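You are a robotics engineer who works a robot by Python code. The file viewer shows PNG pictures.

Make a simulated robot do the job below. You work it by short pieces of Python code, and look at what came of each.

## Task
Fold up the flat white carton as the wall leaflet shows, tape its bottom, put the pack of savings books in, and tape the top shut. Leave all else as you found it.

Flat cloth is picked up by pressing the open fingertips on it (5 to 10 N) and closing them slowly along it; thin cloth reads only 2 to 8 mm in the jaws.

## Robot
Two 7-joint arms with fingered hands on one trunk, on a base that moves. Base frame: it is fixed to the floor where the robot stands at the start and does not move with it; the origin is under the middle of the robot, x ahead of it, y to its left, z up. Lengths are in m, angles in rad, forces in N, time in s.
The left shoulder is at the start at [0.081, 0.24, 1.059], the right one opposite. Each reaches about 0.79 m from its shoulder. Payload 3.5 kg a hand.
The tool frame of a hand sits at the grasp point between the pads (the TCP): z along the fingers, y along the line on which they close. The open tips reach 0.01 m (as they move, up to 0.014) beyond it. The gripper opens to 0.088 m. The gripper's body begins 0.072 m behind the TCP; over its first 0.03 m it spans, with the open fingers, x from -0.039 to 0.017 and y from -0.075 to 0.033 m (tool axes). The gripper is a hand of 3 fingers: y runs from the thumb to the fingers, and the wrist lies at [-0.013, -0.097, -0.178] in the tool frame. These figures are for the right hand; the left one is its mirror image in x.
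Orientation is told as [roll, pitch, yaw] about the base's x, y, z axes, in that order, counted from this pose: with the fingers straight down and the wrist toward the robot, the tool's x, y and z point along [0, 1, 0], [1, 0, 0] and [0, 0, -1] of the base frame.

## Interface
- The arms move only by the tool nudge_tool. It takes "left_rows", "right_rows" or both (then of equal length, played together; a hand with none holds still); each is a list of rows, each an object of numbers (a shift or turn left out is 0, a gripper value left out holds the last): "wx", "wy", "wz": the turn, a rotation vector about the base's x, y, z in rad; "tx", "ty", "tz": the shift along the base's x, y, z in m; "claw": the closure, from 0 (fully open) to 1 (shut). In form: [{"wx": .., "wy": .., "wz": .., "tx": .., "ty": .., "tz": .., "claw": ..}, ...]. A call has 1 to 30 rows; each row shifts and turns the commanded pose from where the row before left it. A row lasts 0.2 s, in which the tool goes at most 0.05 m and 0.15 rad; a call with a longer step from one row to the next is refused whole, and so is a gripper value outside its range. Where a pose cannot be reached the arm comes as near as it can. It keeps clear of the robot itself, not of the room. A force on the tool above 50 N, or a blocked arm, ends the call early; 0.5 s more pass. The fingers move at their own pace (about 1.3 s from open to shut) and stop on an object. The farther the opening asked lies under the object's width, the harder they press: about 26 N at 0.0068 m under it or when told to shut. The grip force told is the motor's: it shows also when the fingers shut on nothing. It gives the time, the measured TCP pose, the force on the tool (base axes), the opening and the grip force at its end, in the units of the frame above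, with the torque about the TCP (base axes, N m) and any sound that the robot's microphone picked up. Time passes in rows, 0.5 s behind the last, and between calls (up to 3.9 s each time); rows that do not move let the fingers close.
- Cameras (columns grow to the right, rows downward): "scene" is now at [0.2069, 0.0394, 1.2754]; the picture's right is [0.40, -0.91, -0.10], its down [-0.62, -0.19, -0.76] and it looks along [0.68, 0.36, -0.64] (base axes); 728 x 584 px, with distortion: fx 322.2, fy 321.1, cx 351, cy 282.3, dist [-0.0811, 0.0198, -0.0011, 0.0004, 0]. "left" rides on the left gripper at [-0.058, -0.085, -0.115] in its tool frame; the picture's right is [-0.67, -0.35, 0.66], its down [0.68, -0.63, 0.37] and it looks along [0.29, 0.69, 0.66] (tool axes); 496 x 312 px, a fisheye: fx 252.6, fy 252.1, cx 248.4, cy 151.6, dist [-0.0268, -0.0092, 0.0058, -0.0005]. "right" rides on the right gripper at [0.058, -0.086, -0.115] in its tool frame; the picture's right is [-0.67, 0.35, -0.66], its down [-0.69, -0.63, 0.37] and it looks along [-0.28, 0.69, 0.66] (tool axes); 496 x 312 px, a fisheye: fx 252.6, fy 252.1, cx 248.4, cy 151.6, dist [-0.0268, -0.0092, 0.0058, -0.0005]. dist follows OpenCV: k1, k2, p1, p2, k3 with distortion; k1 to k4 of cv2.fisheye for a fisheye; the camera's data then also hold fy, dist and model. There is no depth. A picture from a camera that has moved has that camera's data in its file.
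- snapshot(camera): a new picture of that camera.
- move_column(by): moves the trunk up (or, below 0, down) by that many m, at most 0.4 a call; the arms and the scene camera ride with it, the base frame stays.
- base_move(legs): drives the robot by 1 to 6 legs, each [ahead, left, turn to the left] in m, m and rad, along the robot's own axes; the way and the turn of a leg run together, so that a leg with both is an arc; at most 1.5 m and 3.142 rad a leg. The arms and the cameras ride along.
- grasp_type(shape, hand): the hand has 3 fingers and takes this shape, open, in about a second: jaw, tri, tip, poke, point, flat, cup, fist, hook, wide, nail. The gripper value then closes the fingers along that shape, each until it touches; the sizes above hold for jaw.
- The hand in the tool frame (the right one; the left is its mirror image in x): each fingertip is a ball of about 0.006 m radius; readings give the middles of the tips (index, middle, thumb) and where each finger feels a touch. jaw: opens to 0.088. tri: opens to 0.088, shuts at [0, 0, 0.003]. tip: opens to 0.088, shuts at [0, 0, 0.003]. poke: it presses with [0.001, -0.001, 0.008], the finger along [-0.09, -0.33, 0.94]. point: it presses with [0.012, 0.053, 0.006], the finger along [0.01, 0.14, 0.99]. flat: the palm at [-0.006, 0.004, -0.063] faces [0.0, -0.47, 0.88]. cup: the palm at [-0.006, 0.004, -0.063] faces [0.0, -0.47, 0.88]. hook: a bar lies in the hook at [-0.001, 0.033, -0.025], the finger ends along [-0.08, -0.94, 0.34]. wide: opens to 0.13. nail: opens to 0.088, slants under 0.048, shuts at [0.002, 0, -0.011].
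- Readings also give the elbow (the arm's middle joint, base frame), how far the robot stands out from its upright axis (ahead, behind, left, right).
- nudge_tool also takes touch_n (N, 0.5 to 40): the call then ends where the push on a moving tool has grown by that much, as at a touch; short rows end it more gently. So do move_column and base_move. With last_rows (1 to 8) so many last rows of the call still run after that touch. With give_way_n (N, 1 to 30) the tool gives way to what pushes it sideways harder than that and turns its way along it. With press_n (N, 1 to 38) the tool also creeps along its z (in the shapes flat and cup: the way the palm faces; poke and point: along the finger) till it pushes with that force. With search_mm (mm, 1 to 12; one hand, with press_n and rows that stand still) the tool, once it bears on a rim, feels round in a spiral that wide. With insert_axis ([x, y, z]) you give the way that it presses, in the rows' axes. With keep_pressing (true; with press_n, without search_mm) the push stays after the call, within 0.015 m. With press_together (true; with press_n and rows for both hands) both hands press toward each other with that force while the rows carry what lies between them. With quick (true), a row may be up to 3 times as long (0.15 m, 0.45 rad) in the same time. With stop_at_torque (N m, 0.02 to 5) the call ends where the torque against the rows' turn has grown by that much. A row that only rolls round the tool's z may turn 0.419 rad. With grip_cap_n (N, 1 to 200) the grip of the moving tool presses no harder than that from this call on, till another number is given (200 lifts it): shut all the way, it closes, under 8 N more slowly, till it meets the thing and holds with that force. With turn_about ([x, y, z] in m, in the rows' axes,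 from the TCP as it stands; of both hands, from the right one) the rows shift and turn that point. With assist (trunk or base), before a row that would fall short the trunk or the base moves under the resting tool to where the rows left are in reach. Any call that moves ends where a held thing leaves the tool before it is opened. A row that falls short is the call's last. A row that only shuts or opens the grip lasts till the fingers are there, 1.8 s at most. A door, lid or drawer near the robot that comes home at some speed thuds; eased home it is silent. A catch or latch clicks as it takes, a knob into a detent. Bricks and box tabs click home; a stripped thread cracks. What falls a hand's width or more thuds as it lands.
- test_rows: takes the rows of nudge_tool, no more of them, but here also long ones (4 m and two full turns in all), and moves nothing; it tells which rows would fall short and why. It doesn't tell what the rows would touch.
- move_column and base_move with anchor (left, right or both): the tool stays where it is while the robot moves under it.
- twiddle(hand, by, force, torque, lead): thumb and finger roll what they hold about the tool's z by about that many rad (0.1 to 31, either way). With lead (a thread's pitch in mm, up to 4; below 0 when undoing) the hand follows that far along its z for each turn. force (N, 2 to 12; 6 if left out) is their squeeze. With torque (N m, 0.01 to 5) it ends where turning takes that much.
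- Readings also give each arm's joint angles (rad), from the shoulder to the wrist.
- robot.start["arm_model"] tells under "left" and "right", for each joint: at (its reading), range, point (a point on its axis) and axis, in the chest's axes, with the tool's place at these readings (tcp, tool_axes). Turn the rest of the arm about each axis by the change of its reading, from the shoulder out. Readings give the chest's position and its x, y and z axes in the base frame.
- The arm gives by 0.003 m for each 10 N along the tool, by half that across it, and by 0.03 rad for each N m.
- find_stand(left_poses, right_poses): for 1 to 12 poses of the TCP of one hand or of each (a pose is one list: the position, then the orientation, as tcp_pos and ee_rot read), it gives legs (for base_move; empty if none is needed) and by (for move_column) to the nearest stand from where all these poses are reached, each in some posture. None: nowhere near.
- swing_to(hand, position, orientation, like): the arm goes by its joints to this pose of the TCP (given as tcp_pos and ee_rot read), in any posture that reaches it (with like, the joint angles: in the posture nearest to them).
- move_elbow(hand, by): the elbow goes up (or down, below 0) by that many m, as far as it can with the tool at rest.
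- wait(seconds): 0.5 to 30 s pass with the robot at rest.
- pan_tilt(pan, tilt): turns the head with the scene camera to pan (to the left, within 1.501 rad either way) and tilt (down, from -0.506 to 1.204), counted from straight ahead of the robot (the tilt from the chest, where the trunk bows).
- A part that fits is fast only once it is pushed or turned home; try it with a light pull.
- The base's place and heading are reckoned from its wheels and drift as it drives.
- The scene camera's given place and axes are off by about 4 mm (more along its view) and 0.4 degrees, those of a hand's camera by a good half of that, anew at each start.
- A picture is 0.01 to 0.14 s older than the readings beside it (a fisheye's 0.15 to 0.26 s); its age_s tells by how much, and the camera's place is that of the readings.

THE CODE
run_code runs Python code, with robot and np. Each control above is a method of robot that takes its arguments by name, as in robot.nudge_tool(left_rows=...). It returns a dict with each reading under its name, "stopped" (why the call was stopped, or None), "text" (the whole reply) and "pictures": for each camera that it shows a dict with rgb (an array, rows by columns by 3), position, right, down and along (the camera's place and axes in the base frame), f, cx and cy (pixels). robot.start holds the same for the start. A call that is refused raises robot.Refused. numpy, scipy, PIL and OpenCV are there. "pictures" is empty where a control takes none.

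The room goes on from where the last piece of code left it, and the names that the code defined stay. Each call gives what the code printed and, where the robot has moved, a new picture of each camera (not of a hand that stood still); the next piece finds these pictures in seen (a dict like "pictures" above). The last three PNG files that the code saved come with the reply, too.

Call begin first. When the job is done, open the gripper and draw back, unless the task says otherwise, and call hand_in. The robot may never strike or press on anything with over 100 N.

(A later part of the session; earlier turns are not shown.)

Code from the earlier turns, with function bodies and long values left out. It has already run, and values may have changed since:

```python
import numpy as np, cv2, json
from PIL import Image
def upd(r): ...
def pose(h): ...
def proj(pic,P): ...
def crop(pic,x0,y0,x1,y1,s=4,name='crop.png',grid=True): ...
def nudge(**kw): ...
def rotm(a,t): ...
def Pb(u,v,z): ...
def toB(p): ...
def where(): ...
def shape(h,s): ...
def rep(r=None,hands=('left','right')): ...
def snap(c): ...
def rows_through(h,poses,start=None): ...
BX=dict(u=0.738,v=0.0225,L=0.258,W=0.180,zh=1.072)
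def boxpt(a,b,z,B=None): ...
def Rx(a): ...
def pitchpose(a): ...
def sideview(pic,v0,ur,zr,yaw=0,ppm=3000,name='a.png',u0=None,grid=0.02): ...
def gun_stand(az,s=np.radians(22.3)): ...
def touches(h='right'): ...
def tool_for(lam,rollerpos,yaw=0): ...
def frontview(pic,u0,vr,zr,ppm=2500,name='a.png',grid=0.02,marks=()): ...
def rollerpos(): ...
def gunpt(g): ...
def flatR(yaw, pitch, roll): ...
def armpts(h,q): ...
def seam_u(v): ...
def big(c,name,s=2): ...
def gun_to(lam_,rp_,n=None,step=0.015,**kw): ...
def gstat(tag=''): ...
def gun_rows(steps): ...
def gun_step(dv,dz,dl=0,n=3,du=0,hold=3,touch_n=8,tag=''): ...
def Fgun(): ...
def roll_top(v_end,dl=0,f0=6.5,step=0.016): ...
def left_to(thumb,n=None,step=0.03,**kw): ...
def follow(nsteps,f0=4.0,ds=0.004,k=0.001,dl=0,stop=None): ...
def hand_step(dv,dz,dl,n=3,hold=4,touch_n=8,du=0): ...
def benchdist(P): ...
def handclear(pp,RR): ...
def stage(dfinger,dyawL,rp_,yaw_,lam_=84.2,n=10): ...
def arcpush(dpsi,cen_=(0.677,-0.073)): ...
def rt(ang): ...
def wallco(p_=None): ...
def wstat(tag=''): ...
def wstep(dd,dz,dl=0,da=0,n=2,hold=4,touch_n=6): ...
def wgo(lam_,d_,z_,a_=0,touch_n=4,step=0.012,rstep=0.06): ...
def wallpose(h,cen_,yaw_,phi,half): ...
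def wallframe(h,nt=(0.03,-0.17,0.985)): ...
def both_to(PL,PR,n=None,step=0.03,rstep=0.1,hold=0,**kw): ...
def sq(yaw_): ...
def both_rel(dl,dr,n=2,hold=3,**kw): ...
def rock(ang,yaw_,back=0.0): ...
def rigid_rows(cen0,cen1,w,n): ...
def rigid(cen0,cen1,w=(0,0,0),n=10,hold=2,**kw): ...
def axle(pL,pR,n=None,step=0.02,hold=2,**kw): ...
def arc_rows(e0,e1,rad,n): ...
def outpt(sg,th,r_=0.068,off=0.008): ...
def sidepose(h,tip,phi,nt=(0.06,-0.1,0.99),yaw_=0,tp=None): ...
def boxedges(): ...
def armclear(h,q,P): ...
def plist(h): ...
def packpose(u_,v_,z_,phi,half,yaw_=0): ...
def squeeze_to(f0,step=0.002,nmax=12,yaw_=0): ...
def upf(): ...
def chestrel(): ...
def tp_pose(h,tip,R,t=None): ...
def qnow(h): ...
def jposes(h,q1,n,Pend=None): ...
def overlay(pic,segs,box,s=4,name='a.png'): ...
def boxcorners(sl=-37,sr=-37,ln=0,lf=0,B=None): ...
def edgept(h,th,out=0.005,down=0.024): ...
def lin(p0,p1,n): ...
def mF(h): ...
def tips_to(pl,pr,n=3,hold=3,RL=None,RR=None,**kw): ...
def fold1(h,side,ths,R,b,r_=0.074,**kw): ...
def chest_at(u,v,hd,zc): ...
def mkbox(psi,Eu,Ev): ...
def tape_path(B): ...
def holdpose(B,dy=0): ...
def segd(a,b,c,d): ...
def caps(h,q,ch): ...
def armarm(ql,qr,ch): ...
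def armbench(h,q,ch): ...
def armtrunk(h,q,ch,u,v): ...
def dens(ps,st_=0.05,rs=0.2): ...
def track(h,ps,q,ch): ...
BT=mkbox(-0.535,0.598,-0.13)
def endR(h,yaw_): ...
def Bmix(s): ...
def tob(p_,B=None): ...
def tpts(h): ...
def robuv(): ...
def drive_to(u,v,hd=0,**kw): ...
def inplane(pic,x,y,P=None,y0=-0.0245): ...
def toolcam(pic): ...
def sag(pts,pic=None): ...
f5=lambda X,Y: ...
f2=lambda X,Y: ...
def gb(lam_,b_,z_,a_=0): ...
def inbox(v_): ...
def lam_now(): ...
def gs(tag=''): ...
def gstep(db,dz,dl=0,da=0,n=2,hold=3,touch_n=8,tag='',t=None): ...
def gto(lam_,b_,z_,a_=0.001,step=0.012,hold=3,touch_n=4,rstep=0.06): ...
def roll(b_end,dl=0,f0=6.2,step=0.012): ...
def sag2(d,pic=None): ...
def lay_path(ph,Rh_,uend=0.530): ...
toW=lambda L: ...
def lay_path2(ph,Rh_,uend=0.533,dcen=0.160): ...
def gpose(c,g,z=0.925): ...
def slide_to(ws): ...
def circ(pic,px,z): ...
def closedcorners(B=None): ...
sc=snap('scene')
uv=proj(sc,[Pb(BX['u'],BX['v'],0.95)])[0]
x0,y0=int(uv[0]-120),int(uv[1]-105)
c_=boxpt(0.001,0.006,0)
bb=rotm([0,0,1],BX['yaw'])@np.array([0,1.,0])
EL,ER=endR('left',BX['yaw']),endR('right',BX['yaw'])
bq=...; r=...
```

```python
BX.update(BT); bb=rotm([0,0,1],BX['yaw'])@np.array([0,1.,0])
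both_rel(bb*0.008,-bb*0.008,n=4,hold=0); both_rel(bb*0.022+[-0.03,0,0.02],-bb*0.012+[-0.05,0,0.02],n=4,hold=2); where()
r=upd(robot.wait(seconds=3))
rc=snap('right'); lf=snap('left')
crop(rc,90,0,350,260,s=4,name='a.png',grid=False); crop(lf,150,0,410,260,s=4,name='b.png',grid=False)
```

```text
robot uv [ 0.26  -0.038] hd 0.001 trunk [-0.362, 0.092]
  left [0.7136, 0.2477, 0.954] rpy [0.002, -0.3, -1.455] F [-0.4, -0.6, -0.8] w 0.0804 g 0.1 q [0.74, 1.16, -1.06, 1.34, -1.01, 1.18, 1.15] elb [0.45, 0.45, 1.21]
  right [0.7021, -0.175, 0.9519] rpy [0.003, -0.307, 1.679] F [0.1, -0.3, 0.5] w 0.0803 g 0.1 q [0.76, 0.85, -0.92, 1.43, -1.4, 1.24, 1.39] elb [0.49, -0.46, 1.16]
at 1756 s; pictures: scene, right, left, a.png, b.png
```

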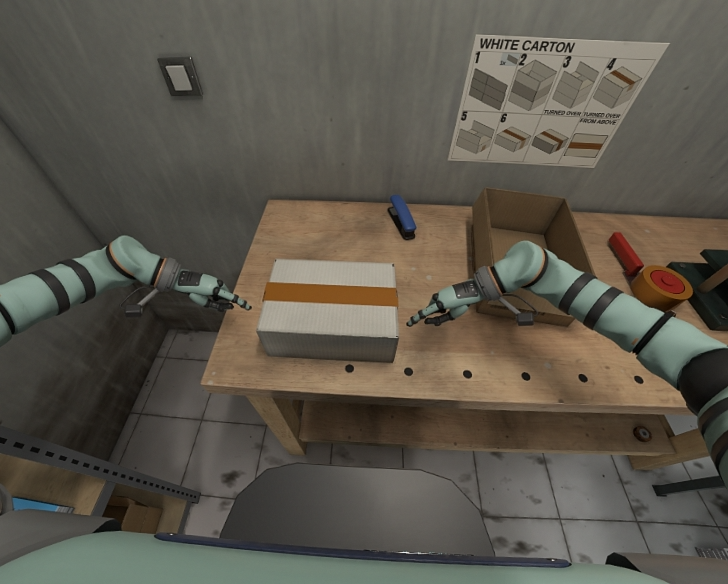

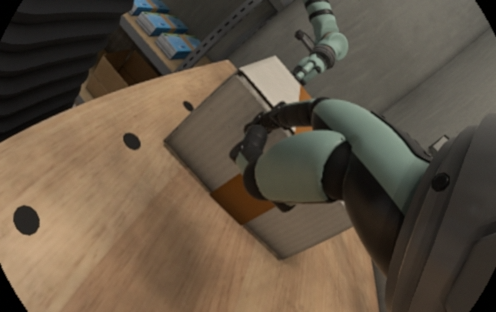

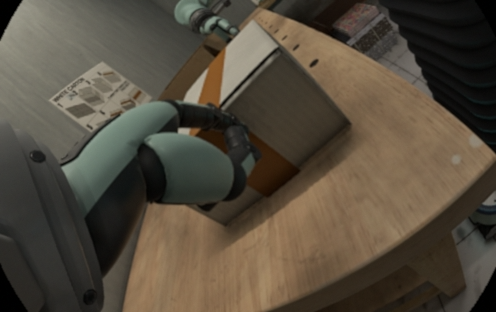

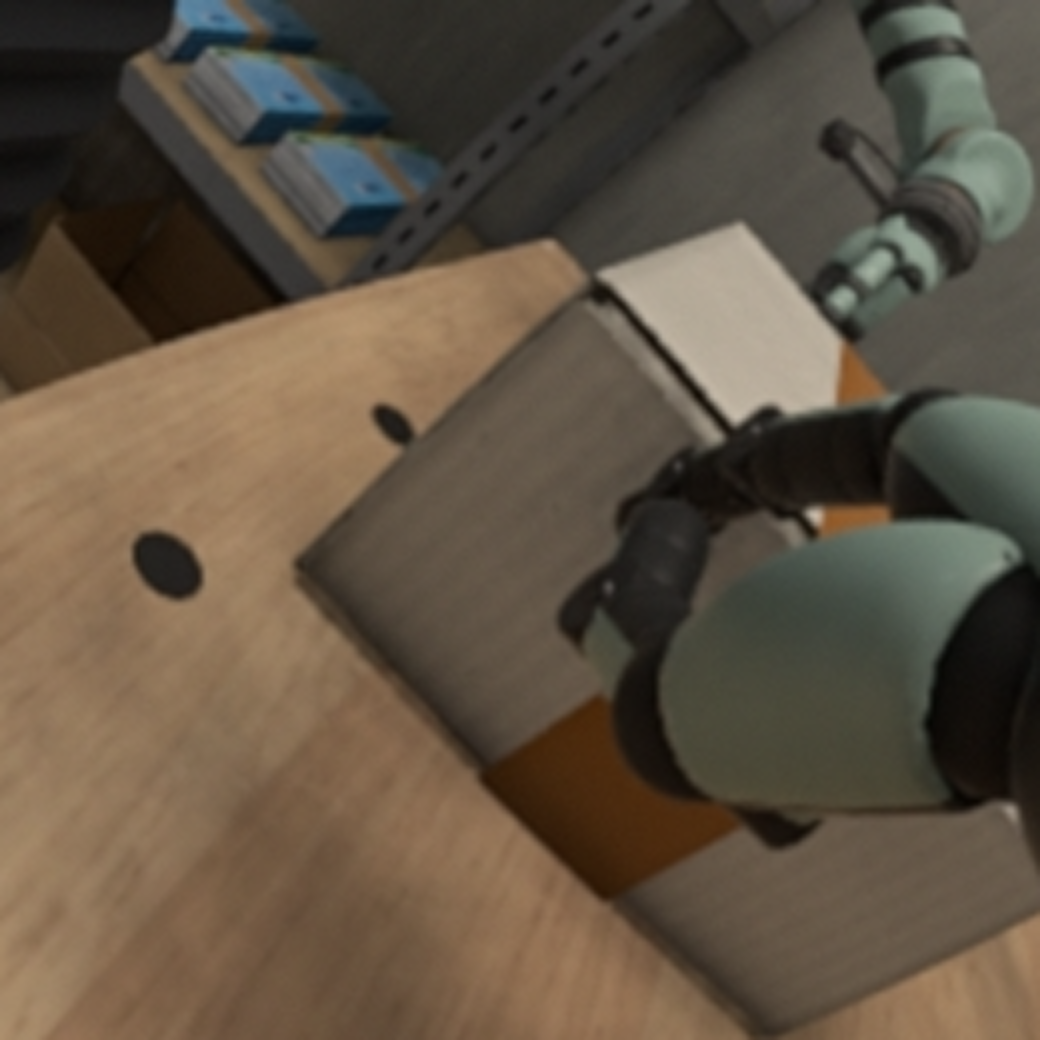

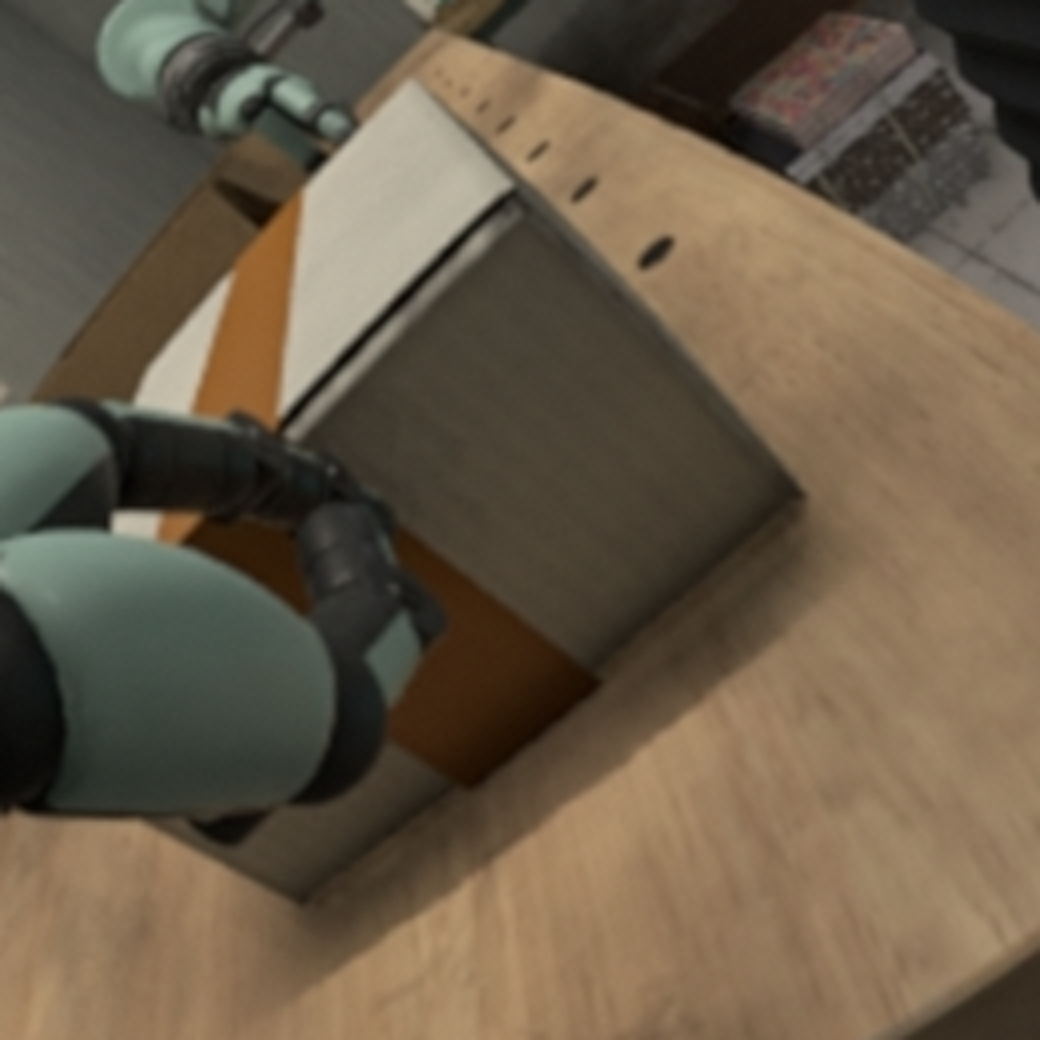

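```python
both_to((Pb(0.76,0.215,1.07),pose('left')[1]),(Pb(0.75,-0.185,1.07),pose('right')[1]))
rc=snap('right'); lf=snap('left')
im=np.hstack([cv2.resize(rc['rgb'][60:280,80:300],None,fx=3,fy=3,interpolation=cv2.INTER_CUBIC),cv2.resize(lf['rgb'][60:280,200:420],None,fx=3,fy=3,interpolation=cv2.INTER_CUBIC)]); Image.fromarray(im).save('a.png')
both_to((Pb(0.72,0.17,1.13),pose('left')[1]),(Pb(0.72,-0.19,1.13),pose('right')[1]))
r=upd(robot.move_column(by=0.088)); shape('left','jaw'); shape('right','jaw')
drive_to(0.05,-0.12)
r=upd(robot.pan_tilt(pan=-0.15,tilt=0.7)); r=upd(robot.wait(seconds=5))
sc=big('scene','s.png')
```

```text
t 1757.9 stopped: None
  left [0.76, 0.213, 1.0696] rpy [0.002, -0.3, -1.455] F [0.2, 0.7, -1.1] M [-0.01, 0.04, 0.0] w 0.0804 g 0.0 q [1.0, 1.18, -1.06, 1.38, -1.06, 1.26, 1.39] elb [0.48, 0.44, 1.26]
  right [0.7495, -0.1848, 1.0694] rpy [0.003, -0.307, 1.679] F [0.0, 0.1, -0.7] M [-0.02, -0.04, -0.01] w 0.0803 g 0.1 q [0.99, 0.92, -0.89, 1.38, -1.36, 1.42, 1.45] elb [0.52, -0.46, 1.22]
t 1759.0 stopped: None
  left [0.7194, 0.1702, 1.1294] rpy [0.002, -0.298, -1.457] F [-0.5, -0.6, -0.4] M [-0.0, -0.03, 0.01] w 0.0804 g 0.1 q [1.05, 1.32, -1.02, 1.7, -1.06, 1.13, 1.68] elb [0.46, 0.45, 1.3]
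  right [0.7183, -0.1914, 1.1297] rpy [-0.0, -0.305, 1.681] F [-1.3, -0.2, 0.0] M [-0.05, 0.03, -0.02] w 0.0803 g 0.0 q [1.0, 1.04, -0.81, 1.58, -1.34, 1.43, 1.61] elb [0.51, -0.49, 1.24]
None
robot uv [ 0.046 -0.121] hd 0.002 trunk [-0.449, 0.006]
  left [0.501, 0.0883, 1.221] rpy [0.004, -0.299, -1.458] F [0.5, 0.1, -1.0] w 0.0834 g 0.1 q [1.02, 1.28, -1.0, 1.66, -1.1, 1.16, 1.68] elb [0.24, 0.37, 1.37]
  right [0.5027, -0.2728, 1.2185] rpy [-0.002, -0.305, 1.686] F [0.5, -0.3, -0.5] w 0.0839 g 0.0 q [1.06, 1.06, -0.94, 1.54, -1.25, 1.39, 1.56] elb [0.29, -0.57, 1.34]
at 1771 s; pictures: scene, right, left, a.png, s.png
```

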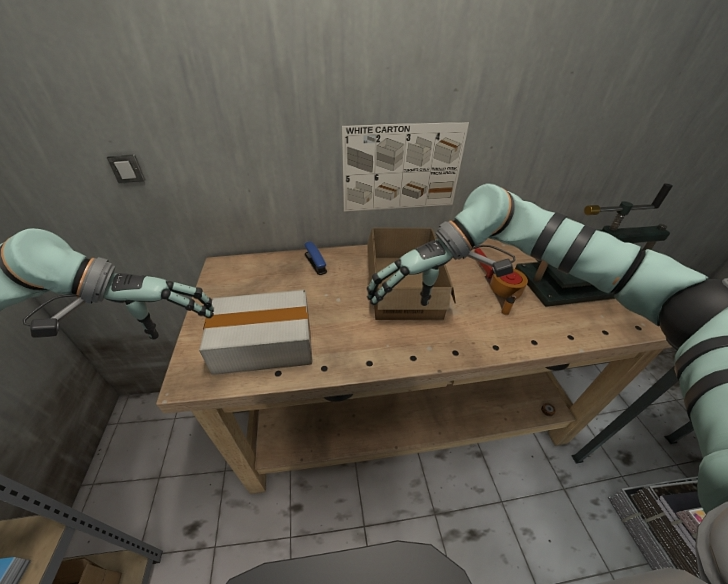

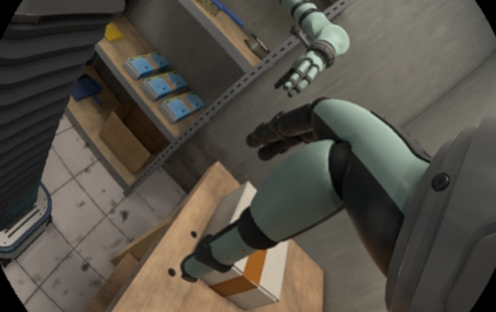

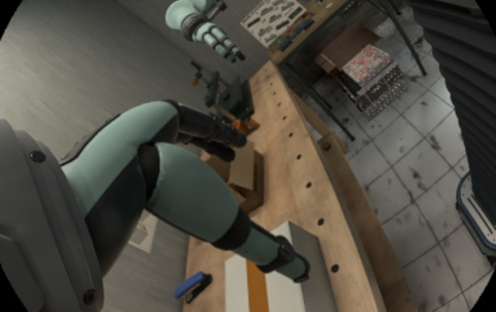

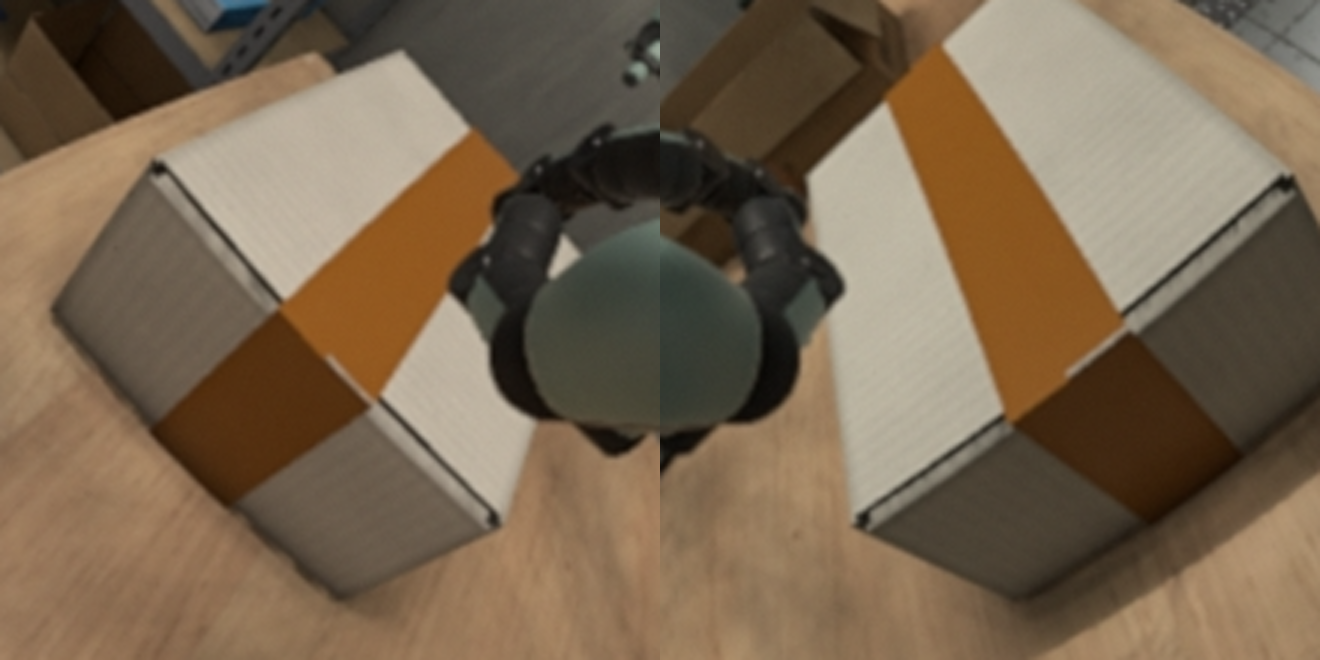

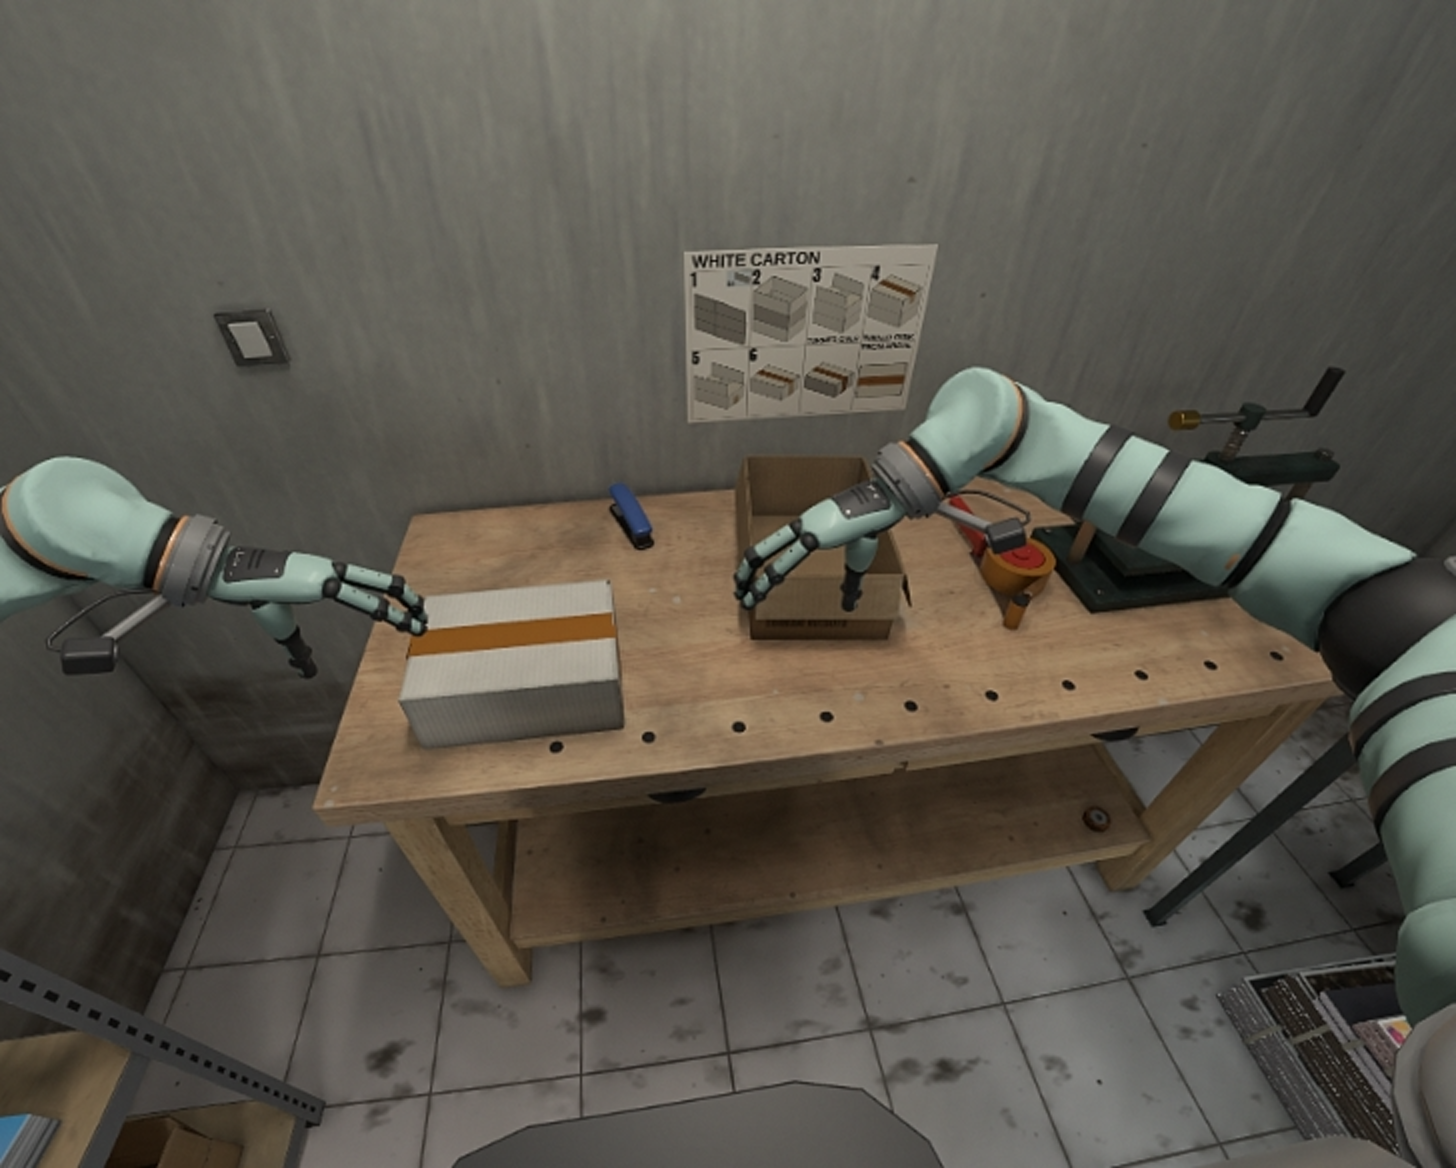

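Request:
hand_in()

```text
Handed in.
```

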